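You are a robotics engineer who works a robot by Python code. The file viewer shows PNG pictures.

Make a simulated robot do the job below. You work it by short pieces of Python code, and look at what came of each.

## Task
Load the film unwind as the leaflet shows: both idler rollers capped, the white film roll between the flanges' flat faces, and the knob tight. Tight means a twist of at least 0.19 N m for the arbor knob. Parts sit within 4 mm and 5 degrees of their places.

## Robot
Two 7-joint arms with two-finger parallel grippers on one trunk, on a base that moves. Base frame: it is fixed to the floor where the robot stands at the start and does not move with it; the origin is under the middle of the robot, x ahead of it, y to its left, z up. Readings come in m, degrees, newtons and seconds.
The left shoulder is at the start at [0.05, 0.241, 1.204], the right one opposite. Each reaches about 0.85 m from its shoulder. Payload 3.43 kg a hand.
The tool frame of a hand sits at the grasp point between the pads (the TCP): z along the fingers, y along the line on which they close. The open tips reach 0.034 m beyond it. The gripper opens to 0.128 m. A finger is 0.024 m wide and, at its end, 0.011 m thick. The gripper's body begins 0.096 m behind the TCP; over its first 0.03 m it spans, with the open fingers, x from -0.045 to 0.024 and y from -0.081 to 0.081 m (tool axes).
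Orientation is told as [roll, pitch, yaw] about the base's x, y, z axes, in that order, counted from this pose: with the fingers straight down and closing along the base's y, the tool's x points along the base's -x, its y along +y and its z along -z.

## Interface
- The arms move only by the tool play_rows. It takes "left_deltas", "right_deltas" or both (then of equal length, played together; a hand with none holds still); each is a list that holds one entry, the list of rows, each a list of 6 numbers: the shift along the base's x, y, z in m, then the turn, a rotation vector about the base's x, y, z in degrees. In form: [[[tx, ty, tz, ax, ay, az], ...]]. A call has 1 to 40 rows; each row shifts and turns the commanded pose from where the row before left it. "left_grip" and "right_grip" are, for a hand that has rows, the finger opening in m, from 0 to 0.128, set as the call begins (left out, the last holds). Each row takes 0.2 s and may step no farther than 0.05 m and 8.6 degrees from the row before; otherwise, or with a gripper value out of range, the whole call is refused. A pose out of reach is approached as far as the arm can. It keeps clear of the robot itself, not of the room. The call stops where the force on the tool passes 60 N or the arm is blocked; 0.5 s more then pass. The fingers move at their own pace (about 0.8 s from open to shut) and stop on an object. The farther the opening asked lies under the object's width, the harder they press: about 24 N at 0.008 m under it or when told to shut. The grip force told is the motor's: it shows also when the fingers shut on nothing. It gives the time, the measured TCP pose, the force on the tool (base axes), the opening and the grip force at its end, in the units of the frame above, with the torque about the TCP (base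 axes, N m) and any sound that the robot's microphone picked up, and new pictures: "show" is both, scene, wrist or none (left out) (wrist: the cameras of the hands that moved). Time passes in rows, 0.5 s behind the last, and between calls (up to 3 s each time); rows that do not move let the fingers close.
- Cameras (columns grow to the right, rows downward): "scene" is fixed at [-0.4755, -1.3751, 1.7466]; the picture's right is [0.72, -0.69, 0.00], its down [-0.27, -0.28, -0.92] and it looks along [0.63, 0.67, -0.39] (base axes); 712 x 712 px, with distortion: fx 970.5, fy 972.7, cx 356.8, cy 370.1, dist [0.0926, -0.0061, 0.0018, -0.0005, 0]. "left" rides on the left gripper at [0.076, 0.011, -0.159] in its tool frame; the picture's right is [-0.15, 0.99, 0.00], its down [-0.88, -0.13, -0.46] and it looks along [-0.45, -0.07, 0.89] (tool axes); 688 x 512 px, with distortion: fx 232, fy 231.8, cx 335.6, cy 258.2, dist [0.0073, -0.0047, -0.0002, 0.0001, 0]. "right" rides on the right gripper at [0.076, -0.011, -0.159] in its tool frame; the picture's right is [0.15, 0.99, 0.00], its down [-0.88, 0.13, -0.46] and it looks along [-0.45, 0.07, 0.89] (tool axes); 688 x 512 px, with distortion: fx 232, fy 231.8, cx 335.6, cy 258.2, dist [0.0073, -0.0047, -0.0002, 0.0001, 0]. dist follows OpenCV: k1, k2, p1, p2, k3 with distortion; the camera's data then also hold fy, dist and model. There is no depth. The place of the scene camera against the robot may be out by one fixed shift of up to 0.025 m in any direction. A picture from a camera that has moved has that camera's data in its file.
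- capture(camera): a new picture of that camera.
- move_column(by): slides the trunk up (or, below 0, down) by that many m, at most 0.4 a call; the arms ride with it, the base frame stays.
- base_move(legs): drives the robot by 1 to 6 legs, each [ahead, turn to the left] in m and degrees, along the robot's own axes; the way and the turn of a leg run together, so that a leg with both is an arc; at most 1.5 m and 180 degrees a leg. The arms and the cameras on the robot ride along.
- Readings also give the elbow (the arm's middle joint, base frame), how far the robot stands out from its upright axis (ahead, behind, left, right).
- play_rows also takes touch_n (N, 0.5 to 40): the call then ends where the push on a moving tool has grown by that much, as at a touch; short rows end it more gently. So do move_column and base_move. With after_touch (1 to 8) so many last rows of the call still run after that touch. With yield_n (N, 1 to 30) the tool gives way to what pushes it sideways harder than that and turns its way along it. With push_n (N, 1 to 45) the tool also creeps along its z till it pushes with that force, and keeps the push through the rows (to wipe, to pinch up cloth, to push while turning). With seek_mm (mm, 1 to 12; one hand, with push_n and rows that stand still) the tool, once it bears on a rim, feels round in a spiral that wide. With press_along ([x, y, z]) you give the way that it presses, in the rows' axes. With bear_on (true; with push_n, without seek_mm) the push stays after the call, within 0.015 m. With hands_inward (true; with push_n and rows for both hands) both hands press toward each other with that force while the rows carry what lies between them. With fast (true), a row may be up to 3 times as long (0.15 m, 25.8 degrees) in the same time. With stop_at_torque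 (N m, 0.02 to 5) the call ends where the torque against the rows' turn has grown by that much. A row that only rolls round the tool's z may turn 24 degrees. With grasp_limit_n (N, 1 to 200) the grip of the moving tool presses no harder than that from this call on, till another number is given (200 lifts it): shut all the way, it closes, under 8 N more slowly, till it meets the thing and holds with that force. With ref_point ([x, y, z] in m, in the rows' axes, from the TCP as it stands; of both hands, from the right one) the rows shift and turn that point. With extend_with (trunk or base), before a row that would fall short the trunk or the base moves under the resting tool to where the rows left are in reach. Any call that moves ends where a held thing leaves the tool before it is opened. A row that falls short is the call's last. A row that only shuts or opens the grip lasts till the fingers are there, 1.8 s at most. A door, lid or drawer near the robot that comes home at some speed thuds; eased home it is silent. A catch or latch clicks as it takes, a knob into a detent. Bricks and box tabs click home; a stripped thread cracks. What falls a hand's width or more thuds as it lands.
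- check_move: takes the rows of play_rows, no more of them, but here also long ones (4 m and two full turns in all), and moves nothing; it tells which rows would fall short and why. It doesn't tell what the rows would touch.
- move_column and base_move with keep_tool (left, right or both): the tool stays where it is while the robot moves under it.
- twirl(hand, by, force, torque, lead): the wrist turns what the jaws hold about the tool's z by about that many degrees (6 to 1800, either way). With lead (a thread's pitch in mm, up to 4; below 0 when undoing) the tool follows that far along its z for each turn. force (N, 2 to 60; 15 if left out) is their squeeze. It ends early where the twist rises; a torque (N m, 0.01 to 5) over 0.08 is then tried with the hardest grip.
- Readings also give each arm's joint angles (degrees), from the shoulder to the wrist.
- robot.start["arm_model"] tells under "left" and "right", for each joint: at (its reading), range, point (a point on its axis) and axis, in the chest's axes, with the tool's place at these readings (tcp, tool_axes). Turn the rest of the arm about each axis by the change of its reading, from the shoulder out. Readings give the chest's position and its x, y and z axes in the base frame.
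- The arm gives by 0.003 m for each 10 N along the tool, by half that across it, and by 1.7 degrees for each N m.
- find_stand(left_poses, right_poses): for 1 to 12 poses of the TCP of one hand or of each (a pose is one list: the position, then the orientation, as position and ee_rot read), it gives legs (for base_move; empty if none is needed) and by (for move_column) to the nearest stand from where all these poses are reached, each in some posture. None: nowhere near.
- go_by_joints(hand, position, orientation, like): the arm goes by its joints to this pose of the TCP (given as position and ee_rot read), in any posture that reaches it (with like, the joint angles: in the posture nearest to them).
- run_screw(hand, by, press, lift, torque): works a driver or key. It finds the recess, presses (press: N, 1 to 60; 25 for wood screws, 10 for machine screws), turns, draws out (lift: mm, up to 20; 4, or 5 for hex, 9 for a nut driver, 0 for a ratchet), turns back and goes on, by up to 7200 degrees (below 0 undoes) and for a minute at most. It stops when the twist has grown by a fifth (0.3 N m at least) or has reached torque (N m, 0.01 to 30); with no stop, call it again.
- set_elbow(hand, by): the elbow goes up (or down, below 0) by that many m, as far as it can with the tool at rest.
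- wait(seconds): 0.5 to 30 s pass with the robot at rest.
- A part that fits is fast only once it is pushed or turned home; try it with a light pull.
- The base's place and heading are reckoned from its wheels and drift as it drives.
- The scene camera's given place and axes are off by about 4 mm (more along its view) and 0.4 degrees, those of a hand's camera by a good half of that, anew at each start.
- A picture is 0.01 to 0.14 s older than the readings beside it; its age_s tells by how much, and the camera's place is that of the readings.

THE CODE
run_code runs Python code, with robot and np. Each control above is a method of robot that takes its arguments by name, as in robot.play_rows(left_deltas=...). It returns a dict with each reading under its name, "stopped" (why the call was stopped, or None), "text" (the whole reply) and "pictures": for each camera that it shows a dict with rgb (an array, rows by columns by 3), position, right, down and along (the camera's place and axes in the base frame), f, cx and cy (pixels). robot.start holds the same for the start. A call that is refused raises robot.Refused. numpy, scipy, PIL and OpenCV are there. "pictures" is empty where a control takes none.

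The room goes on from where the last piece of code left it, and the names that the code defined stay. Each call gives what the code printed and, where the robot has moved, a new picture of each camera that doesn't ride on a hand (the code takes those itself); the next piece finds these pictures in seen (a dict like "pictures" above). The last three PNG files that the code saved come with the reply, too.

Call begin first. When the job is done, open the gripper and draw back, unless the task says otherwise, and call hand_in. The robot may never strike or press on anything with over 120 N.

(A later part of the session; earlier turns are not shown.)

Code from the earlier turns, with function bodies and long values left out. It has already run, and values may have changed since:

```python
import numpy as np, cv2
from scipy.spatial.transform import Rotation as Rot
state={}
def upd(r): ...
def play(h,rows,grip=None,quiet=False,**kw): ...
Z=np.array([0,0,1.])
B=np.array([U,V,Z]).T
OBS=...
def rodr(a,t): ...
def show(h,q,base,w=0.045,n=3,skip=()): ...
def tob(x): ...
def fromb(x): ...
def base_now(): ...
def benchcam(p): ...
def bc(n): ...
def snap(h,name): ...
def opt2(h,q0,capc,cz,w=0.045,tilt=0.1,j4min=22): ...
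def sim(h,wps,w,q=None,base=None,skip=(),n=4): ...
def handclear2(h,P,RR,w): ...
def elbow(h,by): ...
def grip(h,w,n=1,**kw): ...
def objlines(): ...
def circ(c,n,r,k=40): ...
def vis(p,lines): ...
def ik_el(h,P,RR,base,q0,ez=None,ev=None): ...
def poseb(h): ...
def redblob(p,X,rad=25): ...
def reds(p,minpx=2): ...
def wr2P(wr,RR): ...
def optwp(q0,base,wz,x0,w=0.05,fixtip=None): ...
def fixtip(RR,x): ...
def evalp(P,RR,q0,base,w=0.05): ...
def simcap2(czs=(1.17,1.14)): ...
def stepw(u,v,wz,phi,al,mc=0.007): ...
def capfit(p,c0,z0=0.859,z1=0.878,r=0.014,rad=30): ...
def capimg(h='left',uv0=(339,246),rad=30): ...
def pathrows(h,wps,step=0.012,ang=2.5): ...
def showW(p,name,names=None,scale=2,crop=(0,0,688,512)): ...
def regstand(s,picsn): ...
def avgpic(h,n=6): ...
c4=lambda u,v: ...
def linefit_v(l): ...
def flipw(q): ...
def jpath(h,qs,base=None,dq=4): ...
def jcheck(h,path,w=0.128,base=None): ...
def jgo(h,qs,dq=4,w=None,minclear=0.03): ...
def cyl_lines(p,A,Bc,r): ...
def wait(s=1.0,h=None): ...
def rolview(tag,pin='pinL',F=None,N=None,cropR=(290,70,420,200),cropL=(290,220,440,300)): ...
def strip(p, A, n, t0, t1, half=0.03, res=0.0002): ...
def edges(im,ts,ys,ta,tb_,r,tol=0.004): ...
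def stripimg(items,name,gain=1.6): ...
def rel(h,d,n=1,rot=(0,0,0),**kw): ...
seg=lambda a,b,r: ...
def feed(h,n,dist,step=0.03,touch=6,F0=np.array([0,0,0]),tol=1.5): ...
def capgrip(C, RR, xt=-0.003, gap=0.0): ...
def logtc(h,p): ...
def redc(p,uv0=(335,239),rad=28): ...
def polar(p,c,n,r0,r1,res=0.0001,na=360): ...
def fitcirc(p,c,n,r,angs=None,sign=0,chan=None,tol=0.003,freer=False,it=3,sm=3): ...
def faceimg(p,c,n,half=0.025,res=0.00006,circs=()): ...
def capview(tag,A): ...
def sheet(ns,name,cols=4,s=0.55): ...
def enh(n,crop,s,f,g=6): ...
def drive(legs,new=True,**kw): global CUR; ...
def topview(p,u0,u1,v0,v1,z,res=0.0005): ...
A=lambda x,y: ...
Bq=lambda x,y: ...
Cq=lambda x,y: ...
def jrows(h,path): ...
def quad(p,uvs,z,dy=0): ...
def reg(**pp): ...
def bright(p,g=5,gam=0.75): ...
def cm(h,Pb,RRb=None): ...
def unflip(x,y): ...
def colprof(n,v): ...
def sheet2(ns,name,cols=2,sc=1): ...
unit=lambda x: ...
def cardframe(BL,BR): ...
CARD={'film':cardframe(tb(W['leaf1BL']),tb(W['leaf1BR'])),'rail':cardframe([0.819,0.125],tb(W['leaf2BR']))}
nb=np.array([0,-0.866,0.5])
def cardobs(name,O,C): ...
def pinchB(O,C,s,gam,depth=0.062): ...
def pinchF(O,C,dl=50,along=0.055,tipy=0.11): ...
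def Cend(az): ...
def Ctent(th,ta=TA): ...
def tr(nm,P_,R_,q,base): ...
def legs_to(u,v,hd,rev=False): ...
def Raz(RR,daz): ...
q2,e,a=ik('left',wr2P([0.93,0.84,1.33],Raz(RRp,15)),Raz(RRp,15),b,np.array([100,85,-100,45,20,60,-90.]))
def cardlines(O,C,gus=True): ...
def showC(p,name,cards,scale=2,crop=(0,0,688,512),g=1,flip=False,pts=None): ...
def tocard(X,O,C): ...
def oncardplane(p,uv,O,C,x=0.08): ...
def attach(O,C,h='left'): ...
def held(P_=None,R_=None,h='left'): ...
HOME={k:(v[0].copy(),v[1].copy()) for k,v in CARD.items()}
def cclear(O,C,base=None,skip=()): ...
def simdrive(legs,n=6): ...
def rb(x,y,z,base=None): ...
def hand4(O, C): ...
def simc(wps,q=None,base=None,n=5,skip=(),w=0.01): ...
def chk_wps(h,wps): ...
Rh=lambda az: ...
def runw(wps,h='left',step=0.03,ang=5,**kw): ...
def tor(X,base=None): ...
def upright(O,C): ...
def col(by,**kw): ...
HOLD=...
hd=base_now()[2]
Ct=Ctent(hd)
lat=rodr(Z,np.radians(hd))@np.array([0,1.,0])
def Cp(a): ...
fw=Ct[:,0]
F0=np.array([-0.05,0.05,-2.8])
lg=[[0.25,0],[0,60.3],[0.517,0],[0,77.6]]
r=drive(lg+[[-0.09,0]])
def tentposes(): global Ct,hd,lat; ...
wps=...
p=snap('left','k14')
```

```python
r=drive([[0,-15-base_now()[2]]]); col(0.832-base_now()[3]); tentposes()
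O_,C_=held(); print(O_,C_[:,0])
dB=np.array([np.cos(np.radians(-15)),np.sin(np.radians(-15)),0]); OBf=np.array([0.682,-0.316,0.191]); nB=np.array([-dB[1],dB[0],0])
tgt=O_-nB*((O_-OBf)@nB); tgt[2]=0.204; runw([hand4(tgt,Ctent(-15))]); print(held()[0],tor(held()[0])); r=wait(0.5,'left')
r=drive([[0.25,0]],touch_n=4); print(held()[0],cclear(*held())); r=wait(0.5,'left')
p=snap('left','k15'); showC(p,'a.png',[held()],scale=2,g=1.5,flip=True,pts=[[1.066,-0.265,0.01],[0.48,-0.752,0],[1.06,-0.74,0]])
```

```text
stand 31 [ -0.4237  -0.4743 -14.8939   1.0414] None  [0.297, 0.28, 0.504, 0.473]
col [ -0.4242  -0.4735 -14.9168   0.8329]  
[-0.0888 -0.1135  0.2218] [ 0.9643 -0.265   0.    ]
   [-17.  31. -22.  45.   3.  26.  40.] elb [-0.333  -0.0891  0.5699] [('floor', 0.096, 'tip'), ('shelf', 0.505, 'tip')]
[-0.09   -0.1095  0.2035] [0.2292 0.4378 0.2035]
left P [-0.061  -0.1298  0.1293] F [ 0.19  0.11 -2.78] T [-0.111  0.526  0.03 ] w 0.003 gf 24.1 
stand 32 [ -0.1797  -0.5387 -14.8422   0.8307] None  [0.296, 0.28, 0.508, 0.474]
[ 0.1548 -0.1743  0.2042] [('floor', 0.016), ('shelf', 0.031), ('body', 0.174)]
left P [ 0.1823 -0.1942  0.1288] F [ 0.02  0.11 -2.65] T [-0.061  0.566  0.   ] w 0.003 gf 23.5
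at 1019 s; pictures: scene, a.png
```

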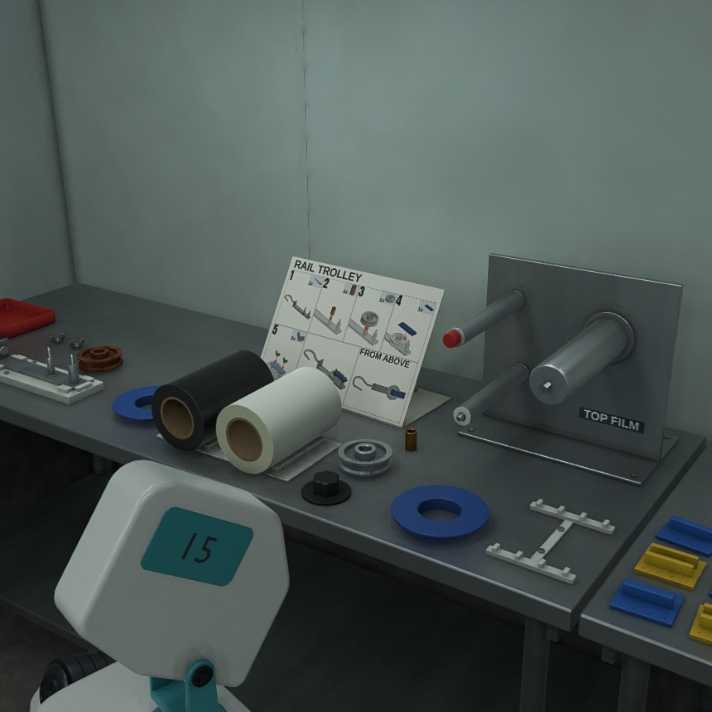

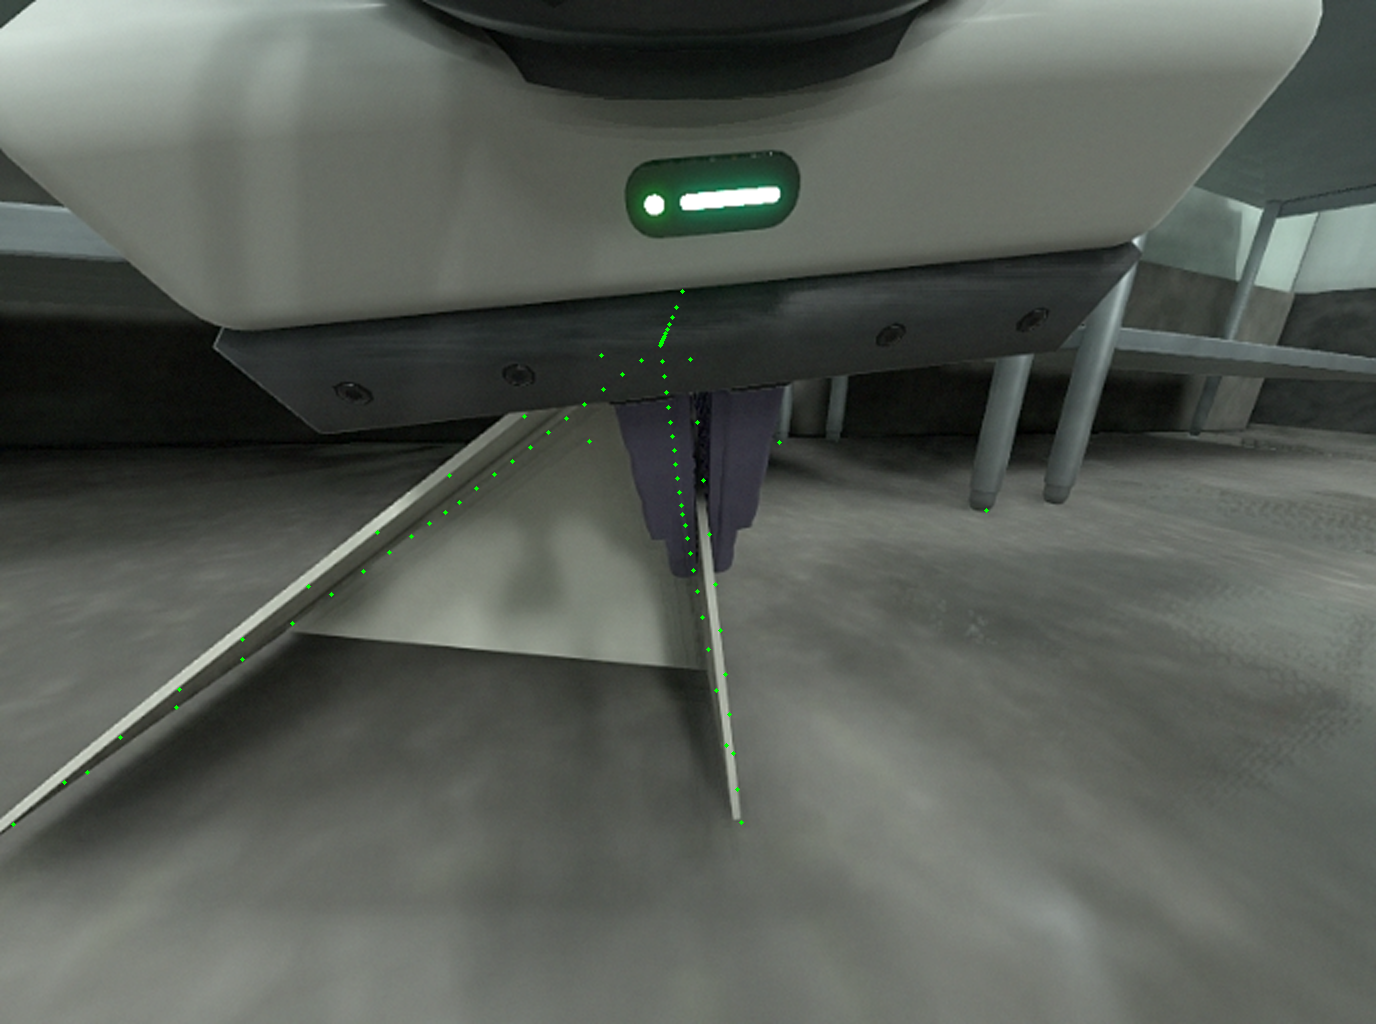

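```python
r=drive([[0.24,0]],touch_n=4); print(held()[0],cclear(*held())); show('left',np.array(state['left_joint angles']),base_now(),0.01)
r=rel('left',[0,0,0.194-held()[0][2]],4); r=wait(0.5,'left')
for i in range(4):
    if (B.T@np.array(r['left_mean force']))[2]>-1.5: break
    r=rel('left',[0,0,-0.002],2); r=wait(0.5,'left')
OB,CB=held(); r=grip('left',0.022,n=4,quiet=True); r=wait(0.5,'left'); print(OB,CB[:,0])
HOLD_F=HOLD; HOLD=None
p=snap('left','k16'); showC(p,'a.png',[(OB,CB)],scale=2,g=1.5,flip=True,pts=[[1.066,-0.265,0.01],[0.48,-0.752,0],[1.06,-0.74,0]])
```

```text
stand 33 [  0.0498  -0.5989 -14.8997   0.8334] None  [0.296, 0.28, 0.508, 0.474]
[ 0.3833 -0.2355  0.2033] [('floor', 0.015), ('shelf', 0.032), ('body', 0.172)]
   [-17.  31. -21.  44.   3.  26.  40.] elb [ 0.1414 -0.2155  0.5698] [('shelf', 0.081, 'box'), ('floor', 0.096, 'tip'), ('table', 0.208, 'upper')]
left P [ 0.4144 -0.2555  0.1213] F [ 1.  -0.3 -0.7] T [-0.28 -0.05  0.11] w 0.003  
left P [ 0.414  -0.2555  0.1209] F [ 0.23  0.15 -0.92] T [-0.272 -0.074  0.06 ] w 0.003 gf 24.0 
left P [ 0.4129 -0.2544  0.1204] F [0.16 0.01 0.01] T [-0.026 -0.025 -0.01 ] w 0.0219 gf 0.1 
[ 0.3841 -0.2347  0.1948] [ 0.9664 -0.2569  0.0098]
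at 1028 s; pictures: scene, a.png
```

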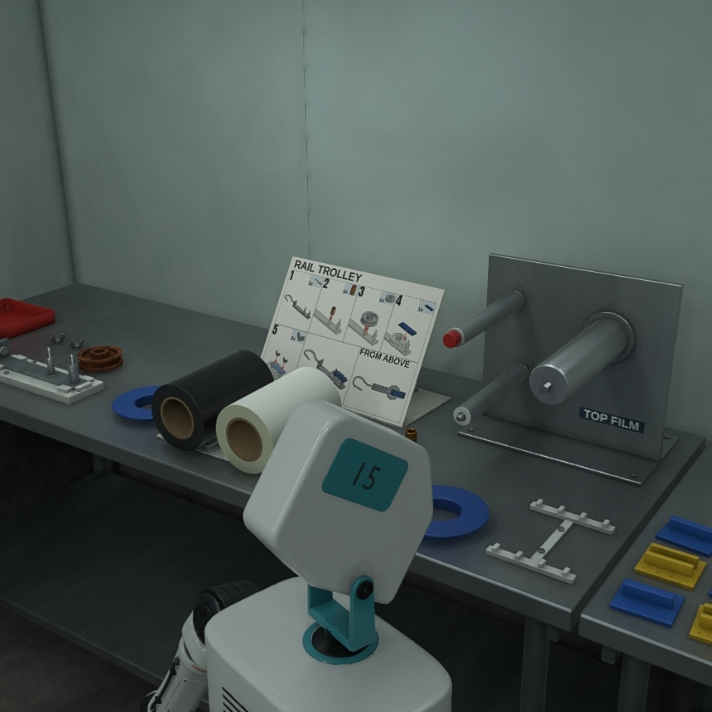

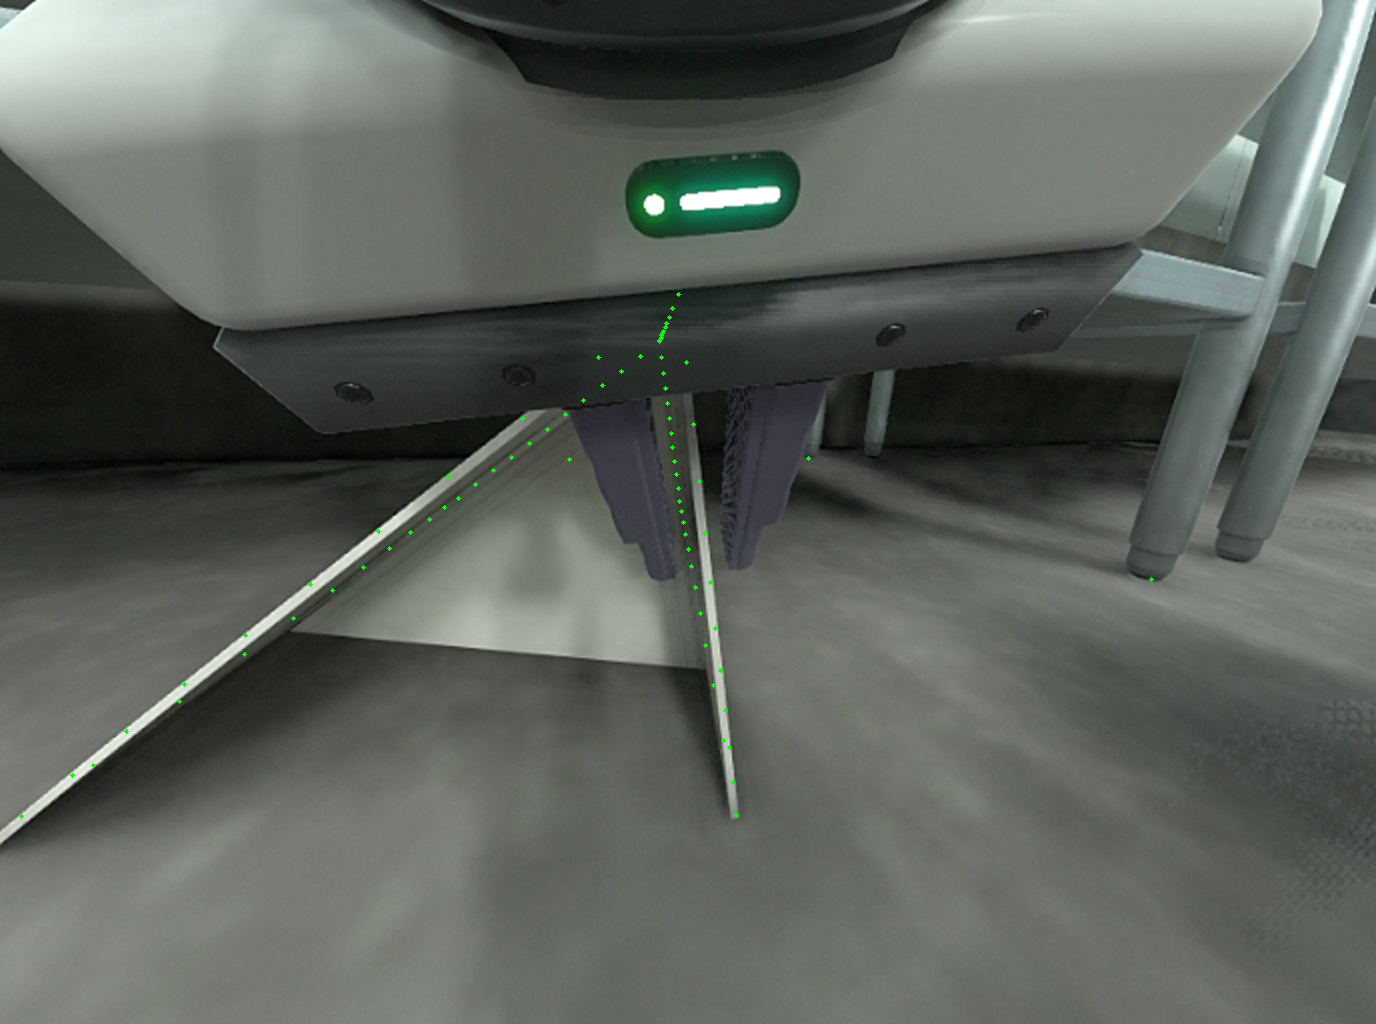

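```python
OB=np.array([OB[0],OB[1],0.192]); CB=Ctent(np.degrees(np.arctan2(CB[1,0],CB[0,0])))
r=drive([[-0.12,0]],touch_n=3); p=snap('left','k17'); showC(p,'a.png',[(OB,CB)],scale=2,g=1.5,flip=True,pts=[[1.066,-0.265,0.01],[0.48,-0.752,0],[1.06,-0.74,0]])
if not r['stopped']:
    r=drive([[-0.26,0]]); cardobs('film',OB,CB); col(0.372)
    qs=[[20,65,-90,58,0,35,15],[80,80,-100,60,-25,55,-15],q2]; print(jcheck('left',jpath('left',[state['left_joint angles']]+qs),0.05))
```

```text
stand 34 [ -0.0662  -0.568  -14.9283   0.8333] None  [0.295, 0.28, 0.508, 0.474]
stand 35 [ -0.315   -0.5027 -15.1002   0.8333] None  [0.295, 0.28, 0.508, 0.474]
col [ -0.3149  -0.5032 -15.1002   1.2018]  
(0.051, 'white', 'tip', array([  88.,   81., -100.,   60.,  -26.,   57.,  -18.]))
at 1038 s; pictures: scene, a.png
```

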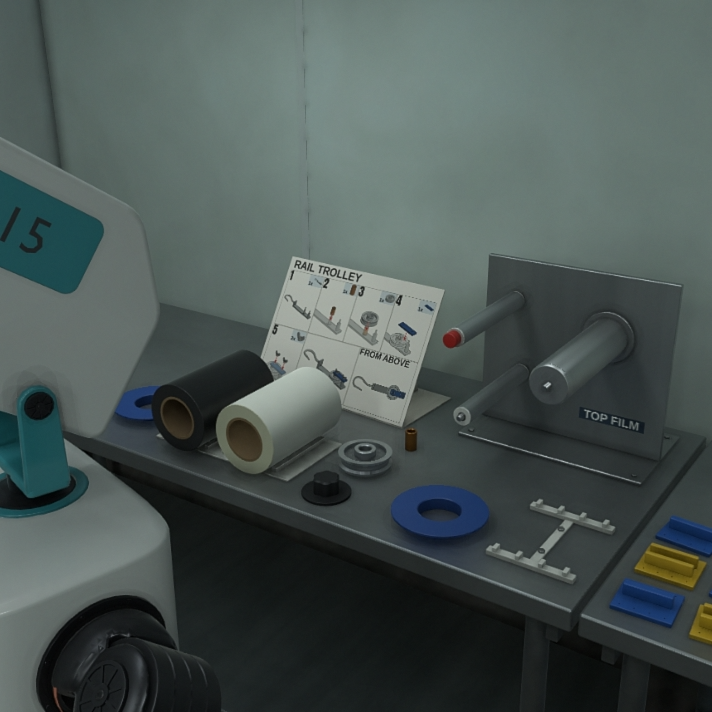

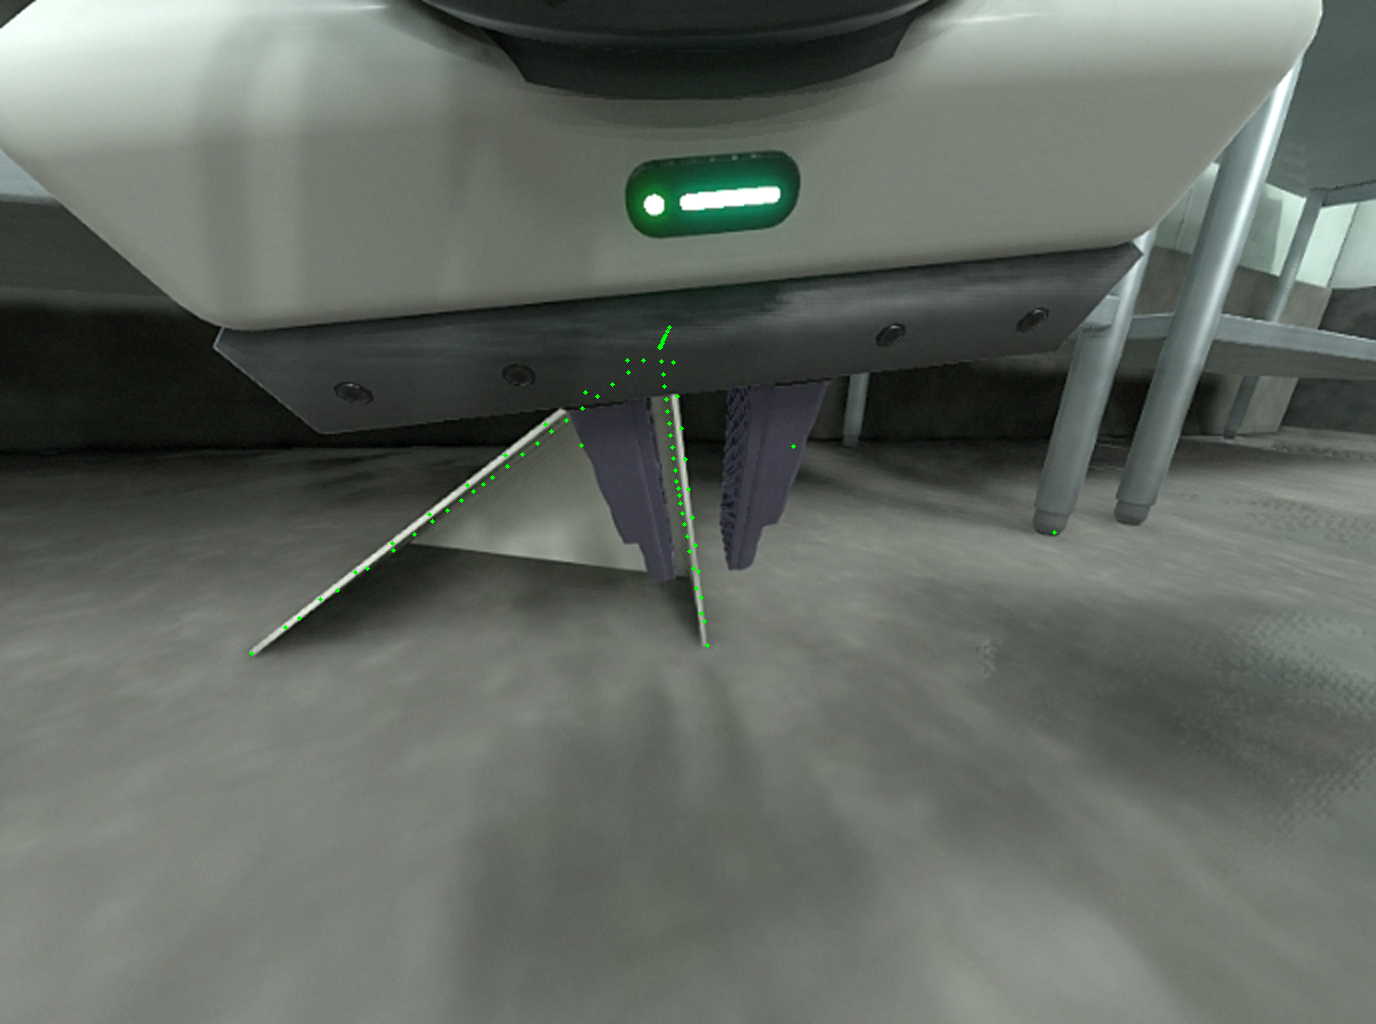

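```python
qs=[[10,80,-90,60,0,35,15],[75,108,-100,60,-25,55,-15],[118,95,-100,58,-28,62,-30],q2]
grip('left',0.05,quiet=True); r=jgo('left',qs,minclear=0.08)
lg=legs_to(-0.10,0.515,-55,rev=True); print(lg); simdrive(lg+[[0.46,0]],3)
```

```text
jplan 48 (0.147, 'black', 'tip', array([  98.,  101., -100.,   59.,  -27.,   59.,  -23.]))
   [-10. 115.  -9.  58.  22.  63. -58.] elb [-0.0904 -0.0202  1.3286] [('white', 0.269, 'tip'), ('black', 0.278, 'tip'), ('table', 0.404, 'body')]
[[0, -86.8104409558797], [-1.0392618228475576, 0], [0, 46.910686204057356]]
[ -0.31  -0.5  -44.04]  L pinU 0.22 R cut 0.29
[ -0.31  -0.5  -72.97]  L arbor 0.22 R cut 0.24
[  -0.31   -0.5  -101.91]  L table 0.42 R cut 0.18
[  -0.24   -0.16 -101.91]  L arbor 0.3 R cut 0.42
[  -0.17    0.18 -101.91]  L pinU 0.28 R floor 0.47
[  -0.1     0.52 -101.91]  L white 0.25 R lwall 0.34
[ -0.1    0.52 -86.27]  L black 0.25 R lwall 0.43
[ -0.1    0.52 -70.64]  L black 0.29 R floor 0.47
[ -0.1    0.52 -55.  ]  L strap 0.3 R floor 0.47
[ -0.01   0.39 -55.  ]  L strap 0.27 R floor 0.47
[  0.08   0.26 -55.  ]  L railB 0.17 R floor 0.47
[  0.16   0.14 -55.  ]  L railB 0.13 R black 0.45
at 1049 s; pictures: scene
```

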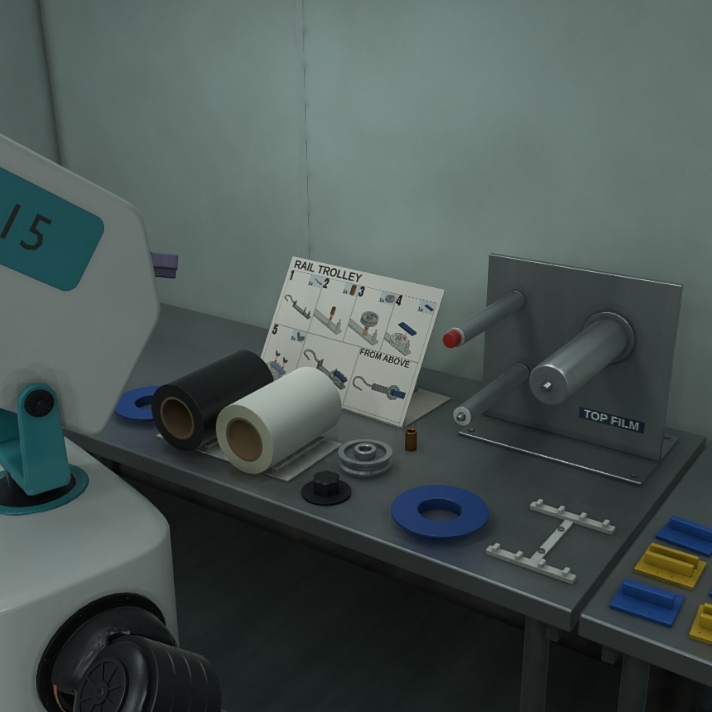

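```python
r=drive(lg+[[0.33,0]]); p=snap('left','k18'); showW(p,'a.png')
```

```text
stand 36 [  0.0798   0.251  -55.6098   1.2046] None  [0.583, 0.28, 0.749, 0.474]
at 1063 s; pictures: scene, a.png
```

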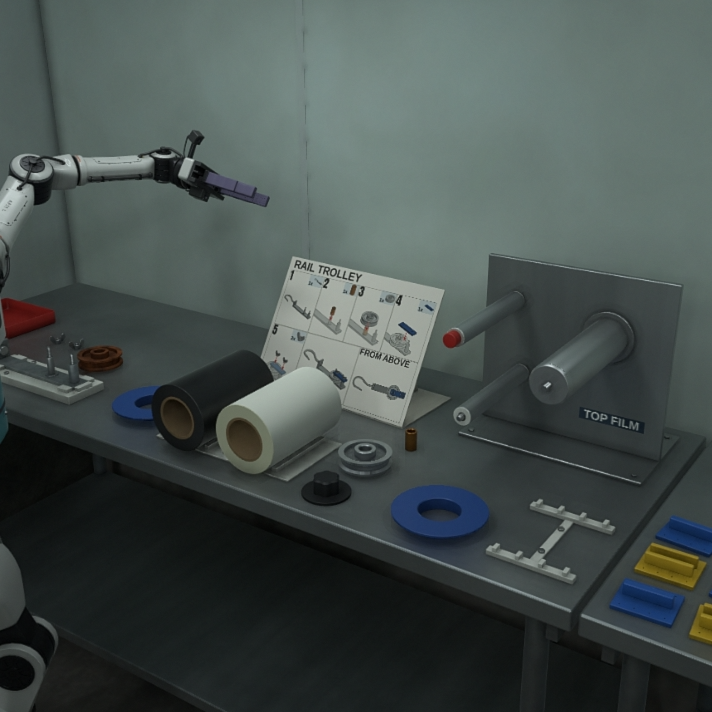

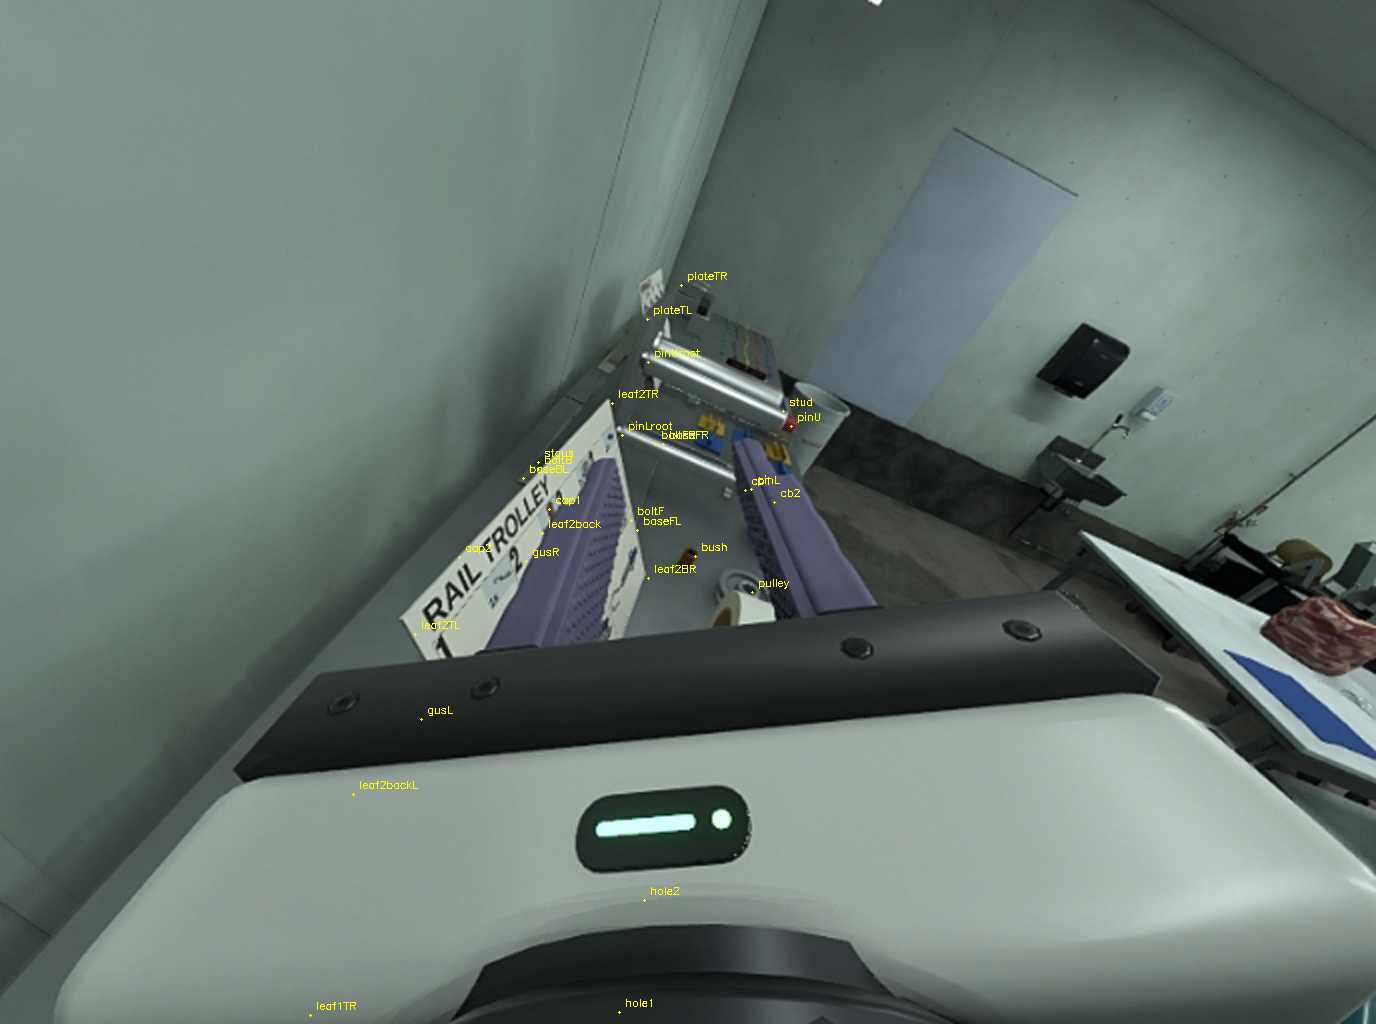

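```python
reg(k18=dict(leaf2TL=(401,617),leaf2TR=(609,399),bush=(690,552),pinLroot=(619,431),pinUroot=(646,358)))
b=base_now(); d=(0.165-b[0])/np.cos(np.radians(b[2])); print(d); r=drive([[float(d),0]])
O,C=CARD['rail']; Pp,RRp=pinchB(O,C,0.16,80); Pq=Pp-RRp[:,2]*0.085
wps=[(wr2P([0.94,O[1]+0.29,1.23],RRp),RRp),(Pq+[0.01,0.012,0.03],RRp)]; simc(wps,w=0.05); chk_wps('left',wps)
```

```text
stand 36 [-0.0106 -0.031 ] -0.13612394110545262 rms 0.46 (0.06506713698647937, 0.24896625290979332, -54.98288469187981, 1.2046)
0.17415334128088047
stand 37 [  0.1614   0.1099 -54.9748   1.2048] None  [0.583, 0.28, 0.749, 0.474]
[0.909 0.184 1.195] card ('', 9) arm ('railB', 0.063) e 0.0 [  8. 102. -37.  37.  20. 101. -69.] elb [0.64 0.38 1.26]
[0.922 0.188 1.048] card ('', 9) arm ('railB', 0.03) e 0.002 [ 41.  74. -37.   8. -21. 111. -75.] elb [0.67 0.32 1.14]
left hand would fall short: row 2 (row 2: joint 6 at its end (1 is at the shoulder); short by 0.013 m and 0.0 degrees; the last pose is in reach with the trunk moved by -0.05 m; with extend_with the robot looks for a place from which the rows are in reach)
at 1064 s; pictures: scene
```

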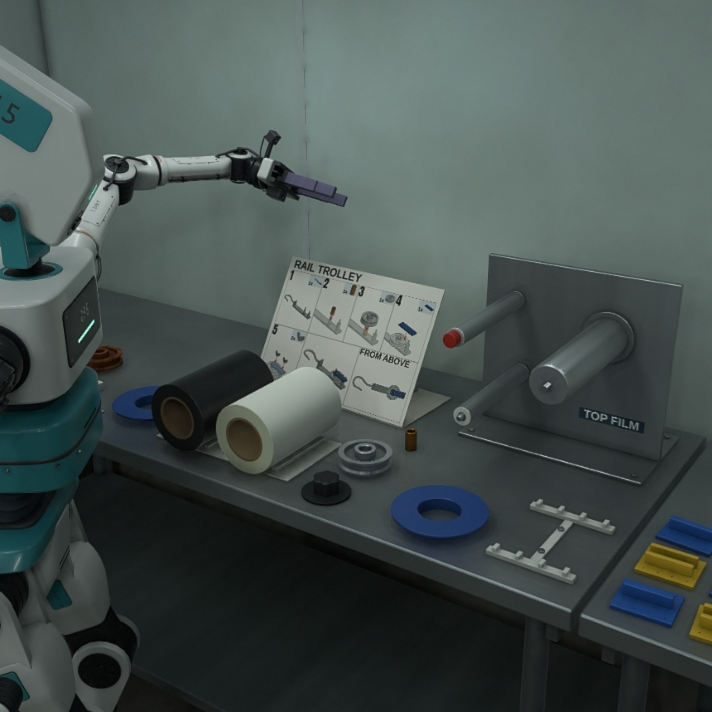

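```python
col(-0.06); wps=[(wr2P([0.93,O[1]+0.29,1.2],RRp),RRp),(Pq+[0.008,0.008,0.025],RRp)]; simc(wps,w=0.05); chk_wps('left',wps)
runw(wps,step=0.02); p=snap('left','k19'); showC(p,'a.png',[CARD['rail']])
```

```text
col [  0.1623   0.1094 -54.9748   1.1457]  
[0.899 0.184 1.165] card ('', 9) arm ('railB', 0.041) e 0.0 [ 15. 107. -44.  43.  22.  99. -68.] elb [0.63 0.38 1.22]
[0.92  0.184 1.043] card ('', 9) arm ('railB', 0.027) e 0.0 [ 24.  85. -34.  26.  -4. 103. -70.] elb [0.66 0.36 1.12]
every row is in reach
   [ 20. 106. -46.  44.  19.  98. -66.] elb [0.6295 0.3893 1.2168] [('railB', 0.054, 'tip'), ('strap', 0.164, 'upper')]
   [ 24.  85. -32.  26.  -5. 103. -69.] elb [0.6588 0.3584 1.1149] [('railB', 0.033, 'tip'), ('strap', 0.089, 'elbow')]
at 1070 s; pictures: scene, a.png
```

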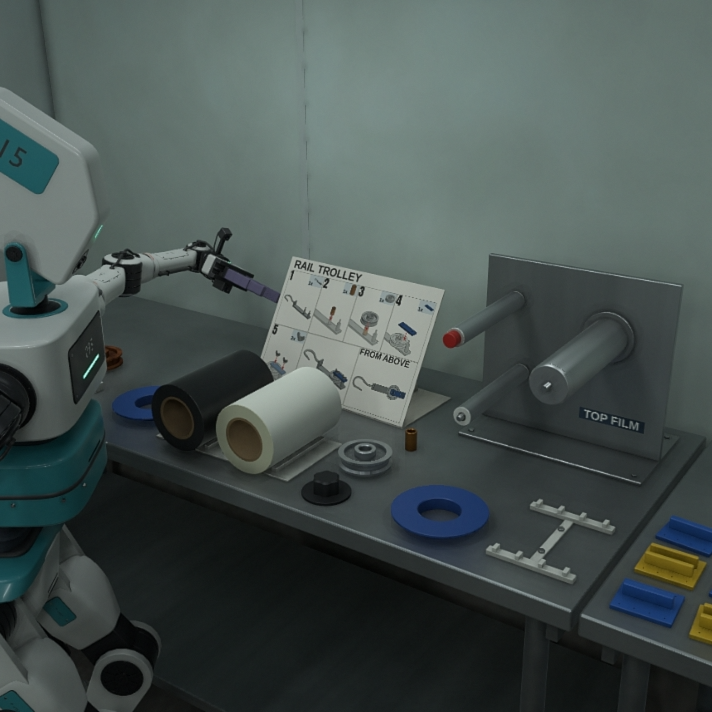

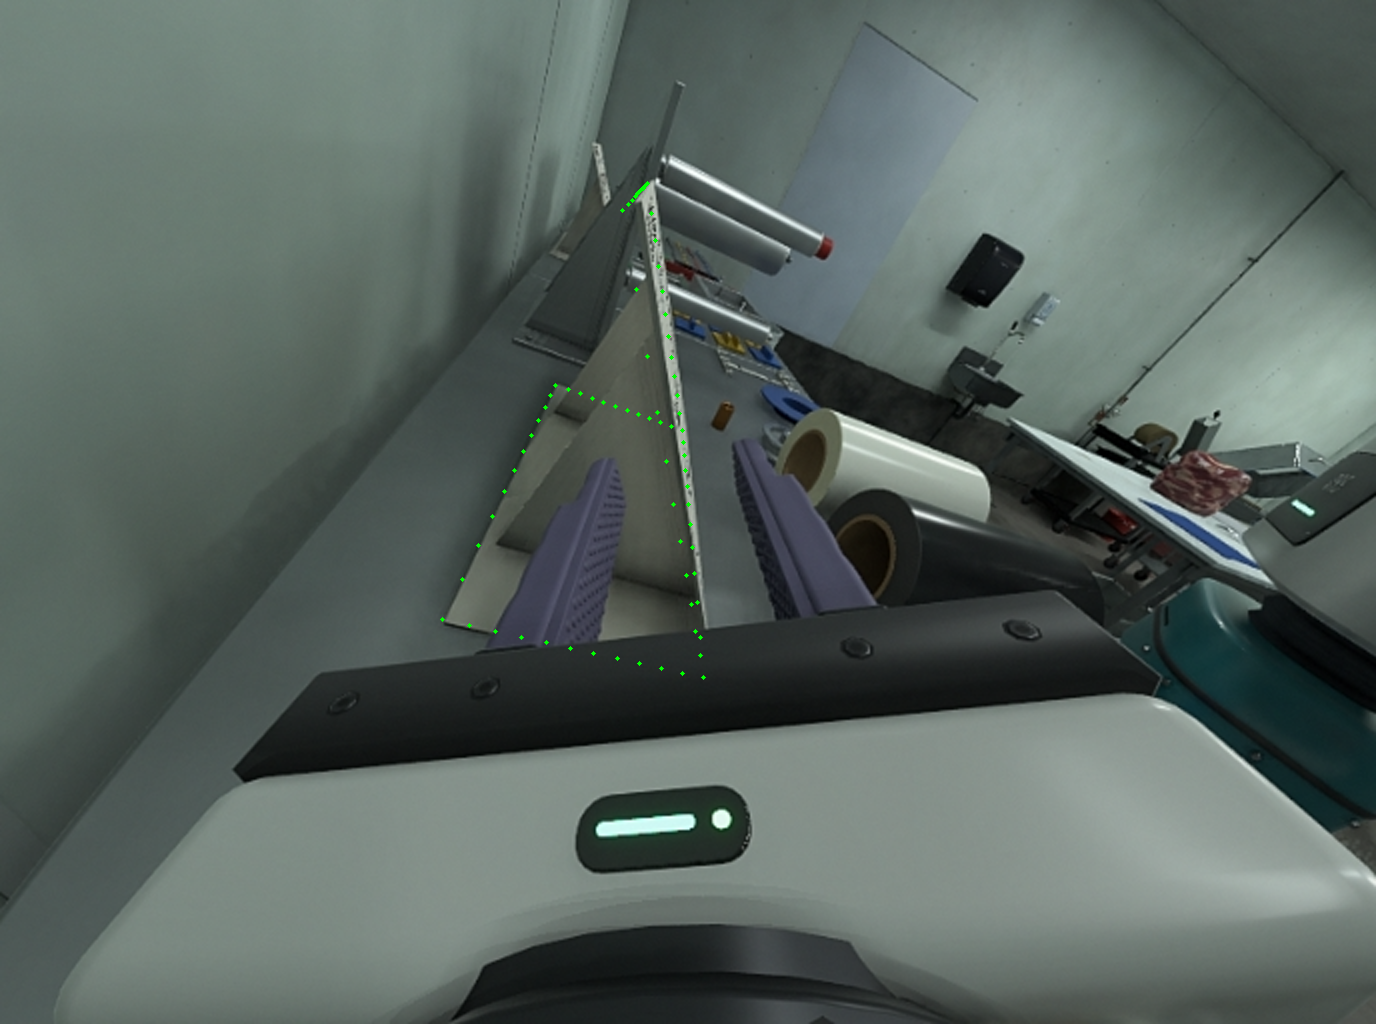

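```python
O=O+C@nb*0.0035; O[2]=0.8615; Pp,RRp=pinchB(O,C,0.16,80); Pq=Pp-RRp[:,2]*0.085
runw([(Pq,RRp)],step=0.02); r=rel('left',Pp-poseb('left')[0],10,touch_n=3)
if not r['stopped']:
    r=grip('left',0.0,n=6,quiet=True); r=wait(0.7,'left'); HOLD=attach(O,C); HOME['rail']=(O.copy(),C.copy())
    for k in ('railB','railF'): OBS.pop(k,None)
    r=rel('left',[0,0,0.03],6); r=wait(0.5,'left'); p=snap('left','k20'); showC(p,'a.png',[held()])
    runw([(poseb('left')[0]+[0,0.01,0.13],poseb('left')[1])],step=0.02); col(0.06)
    lg=[[-0.45,0],[0,-50],[0.3,-20],[0,-28]]; simdrive(lg,3)
```

```text
[  8.  90. -38.  36.  13.  98. -78.] elb [0.6536 0.3698 1.1312] [('railB', 0.028, 'tip'), ('strap', 0.106, 'elbow')]
left P [0.8988 0.0935 1.0055] F [-1.4  0.4 -0.7] T [-0.01  0.    0.02] w 0.05  
left P [0.8989 0.0936 1.006 ] F [ 0.97 -0.06  2.56] T [ 0.036  0.074 -0.01 ] w 0.0029 gf 23.5 
left P [0.8969 0.0931 1.034 ] F [-0.1 -0.1 -2.1] T [0.46 0.03 0.03] w 0.0029  
left P [0.897  0.0931 1.0342] F [ 0.03 -0.03 -2.85] T [ 0.476 -0.016  0.01 ] w 0.0029 gf 24.4 
   [ 12. 108. -34.  56.  18.  85. -66.] elb [0.6328 0.3794 1.2289] [('strap', 0.164, 'upper'), ('wall', 0.168, 'body')]
col [  0.1621   0.1104 -54.9748   1.2021]  
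[  0.08   0.23 -54.97] [('white', 0.069), ('black', 0.072)] L strap 0.23 R floor 0.47
[ -0.01   0.36 -54.97] [('black', 0.068), ('white', 0.104)] L strap 0.25 R floor 0.47
[ -0.1    0.48 -54.97] [('black', 0.078), ('strap', 0.119)] L strap 0.23 R floor 0.47
[ -0.1    0.48 -71.64] [('black', 0.068), ('white', 0.068)] L strap 0.23 R floor 0.47
[ -0.1    0.48 -88.31] [('black', 0.068), ('white', 0.068)] L black 0.19 R lwall 0.45
[  -0.1     0.48 -104.97] [('white', 0.074), ('black', 0.127)] L black 0.18 R lwall 0.35
[  -0.13    0.38 -111.64] [('white', 0.182), ('knob', 0.224)] L white 0.19 R lwall 0.41
[  -0.17    0.29 -118.31] [('table', 0.295), ('white', 0.328)] L white 0.25 R lwall 0.47
[  -0.22    0.21 -124.97] [('body', 0.354), ('table', 0.403)] L white 0.33 R floor 0.47
[  -0.22    0.21 -134.31] [('body', 0.354), ('table', 0.518)] L white 0.38 R floor 0.47
[  -0.22    0.21 -143.64] [('body', 0.354), ('cut', 0.425)] L white 0.44 R lwall 0.46
[  -0.22    0.21 -152.97] [('cut', 0.309), ('body', 0.354)] L white 0.51 R lwall 0.44
at 1083 s; pictures: scene, a.png
```

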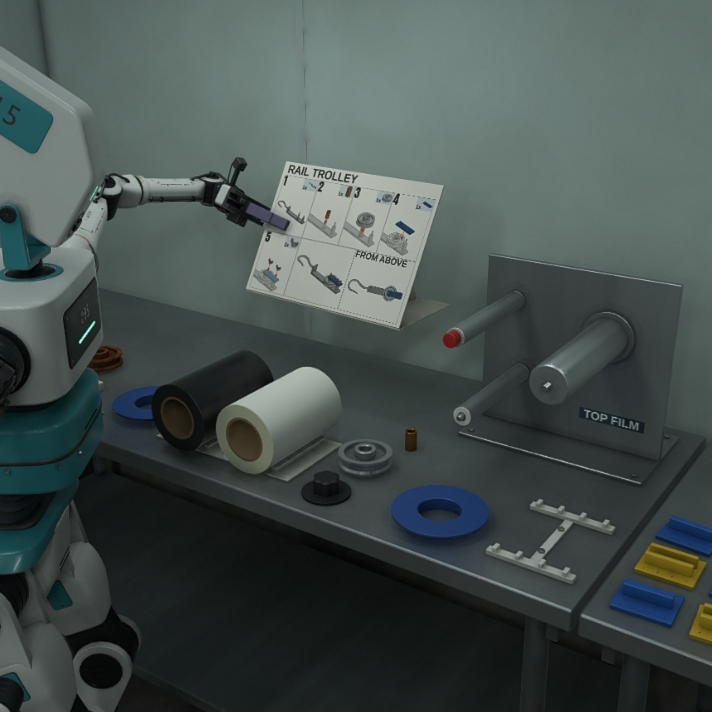

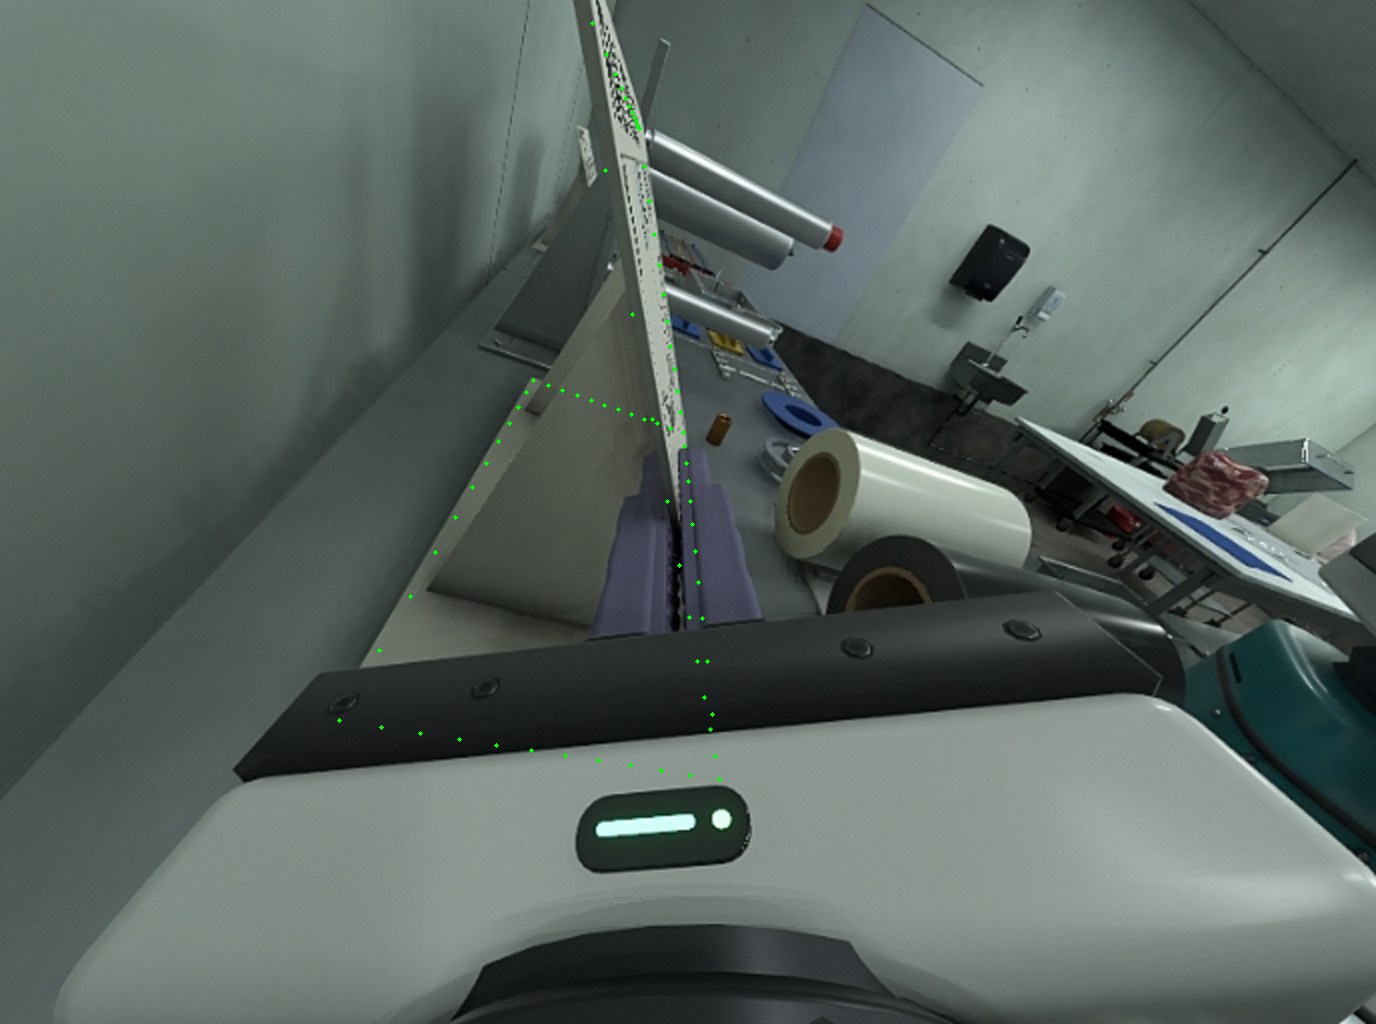

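```python
r=drive(lg)
hd=base_now()[2]; P0,R0_=poseb('left'); wr=P0-R0_[:,2]*0.236
Rhalf=Rot.from_rotvec(0.5*Rot.from_matrix(Rh(50)@R0_.T).as_rotvec()).as_matrix()@R0_
wps=[(wr2P(wr+[0,0,-0.02],Rhalf),Rhalf),(rb(0.45,0.6,0.95),Rh(50)),(rb(0.33,0.62,0.8),Rh(110)),(rb(0.12,0.6,0.58),Rh(171))]
simc(wps); chk_wps('left',wps)
```

```text
stand 38 [  -0.2178    0.2023 -152.9772    1.2018] None  [0.462, 0.28, 0.806, 0.474]
[-0.232 -0.54   1.051] card ('cut', 0.322) arm ('white', 0.514) e 0.0 [ -8. 116. -41.  57.  -1.  79. -72.] elb [-0.05 -0.3   1.32]
[-0.346 -0.537  0.95 ] card ('body', 0.357) arm ('cut', 0.544) e 0.0 [-61. 146. -20.  52.  -6.  68. -46.] elb [-0.28 -0.3   1.31]
[-0.23 -0.5   0.8 ] card ('body', 0.25) arm ('cut', 0.565) e 0.0003 [-66. 118.  -2.  63. -27.  52.  11.] elb [-0.15 -0.34  1.24]
[-0.052 -0.387  0.58 ] card ('floor', 0.188) arm ('white', 0.365) e 0.0237 [-30.  61. -19.  55. -67.  39.  57.] elb [ 0.02 -0.25  1.06]
every row is in reach
at 1091 s; pictures: scene
```

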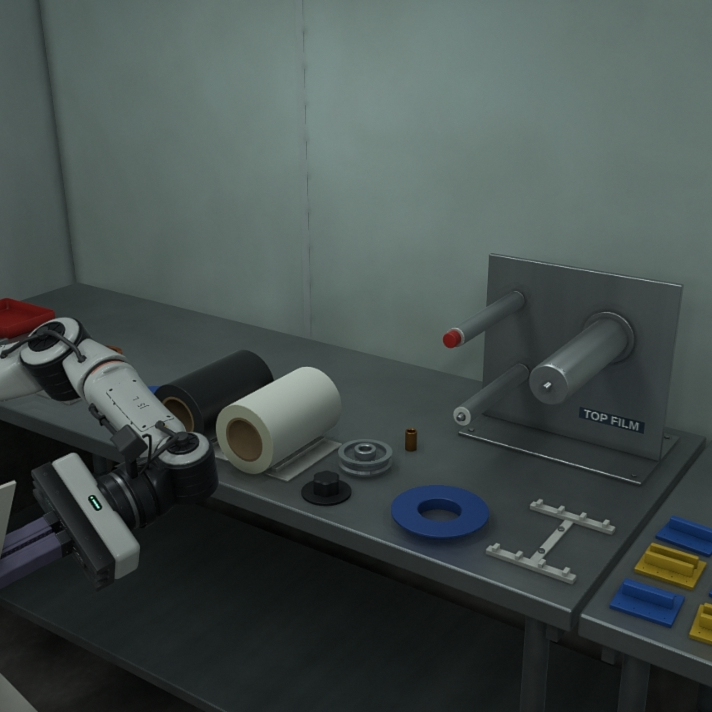

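```python
wps=[(wr2P(rb(0.2,0.72,1.17),Rhalf),Rhalf),(rb(0.24,0.68,0.84),Rh(60)),(rb(0.18,0.65,0.70),Rh(115)),(rb(0.12,0.6,0.58),Rh(171))]
simc(wps); chk_wps('left',wps); runw(wps); r=wait(0.5,'left'); print(tor(held()[0]))
```

```text
[-0.2   -0.482  0.98 ] card ('body', 0.29) arm ('white', 0.507) e 0.0 [  4. 119. -61.  77.   3.  65. -83.] elb [-0.03 -0.28  1.34]
[-0.123 -0.513  0.84 ] card ('body', 0.293) arm ('table', 0.509) e 0.0 [-50. 125. -35.  73. -13.  44. -52.] elb [-0.16 -0.33  1.3 ]
[-0.083 -0.459  0.7  ] card ('body', 0.263) arm ('table', 0.425) e 0.011 [-66.  93.  -0.  70. -47.  39.  11.] elb [-0.03 -0.32  1.19]
[-0.052 -0.387  0.58 ] card ('floor', 0.188) arm ('white', 0.366) e 0.0 [-30.  61. -19.  55. -67.  39.  57.] elb [ 0.02 -0.25  1.06]
every row is in reach
   [  6. 118. -63.  77.   2.  64. -83.] elb [-0.0195 -0.2842  1.3374] [('table', 0.521, 'wrist'), ('white', 0.528, 'elbow')]
   [-48. 123. -33.  73. -18.  44. -49.] elb [-0.148  -0.3313  1.2958] [('table', 0.512, 'body'), ('knob', 0.581, 'box')]
   [-27.  82. -22.  63. -67.  54.  17.] elb [-0.0069 -0.3034  1.1473] [('table', 0.427, 'body'), ('white', 0.43, 'elbow')]
   [-27.  64. -27.  54. -59.  37.  54.] elb [ 0.017  -0.2564  1.0653] [('white', 0.373, 'elbow'), ('table', 0.374, 'cam')]
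left P [-0.0503 -0.3886  0.5807] F [ 0.39  0.04 -2.89] T [-0.161 -0.038  0.03 ] w 0.0029 gf 24.2 
[0.1811 0.4471 0.6093]
at 1104 s; pictures: scene
```

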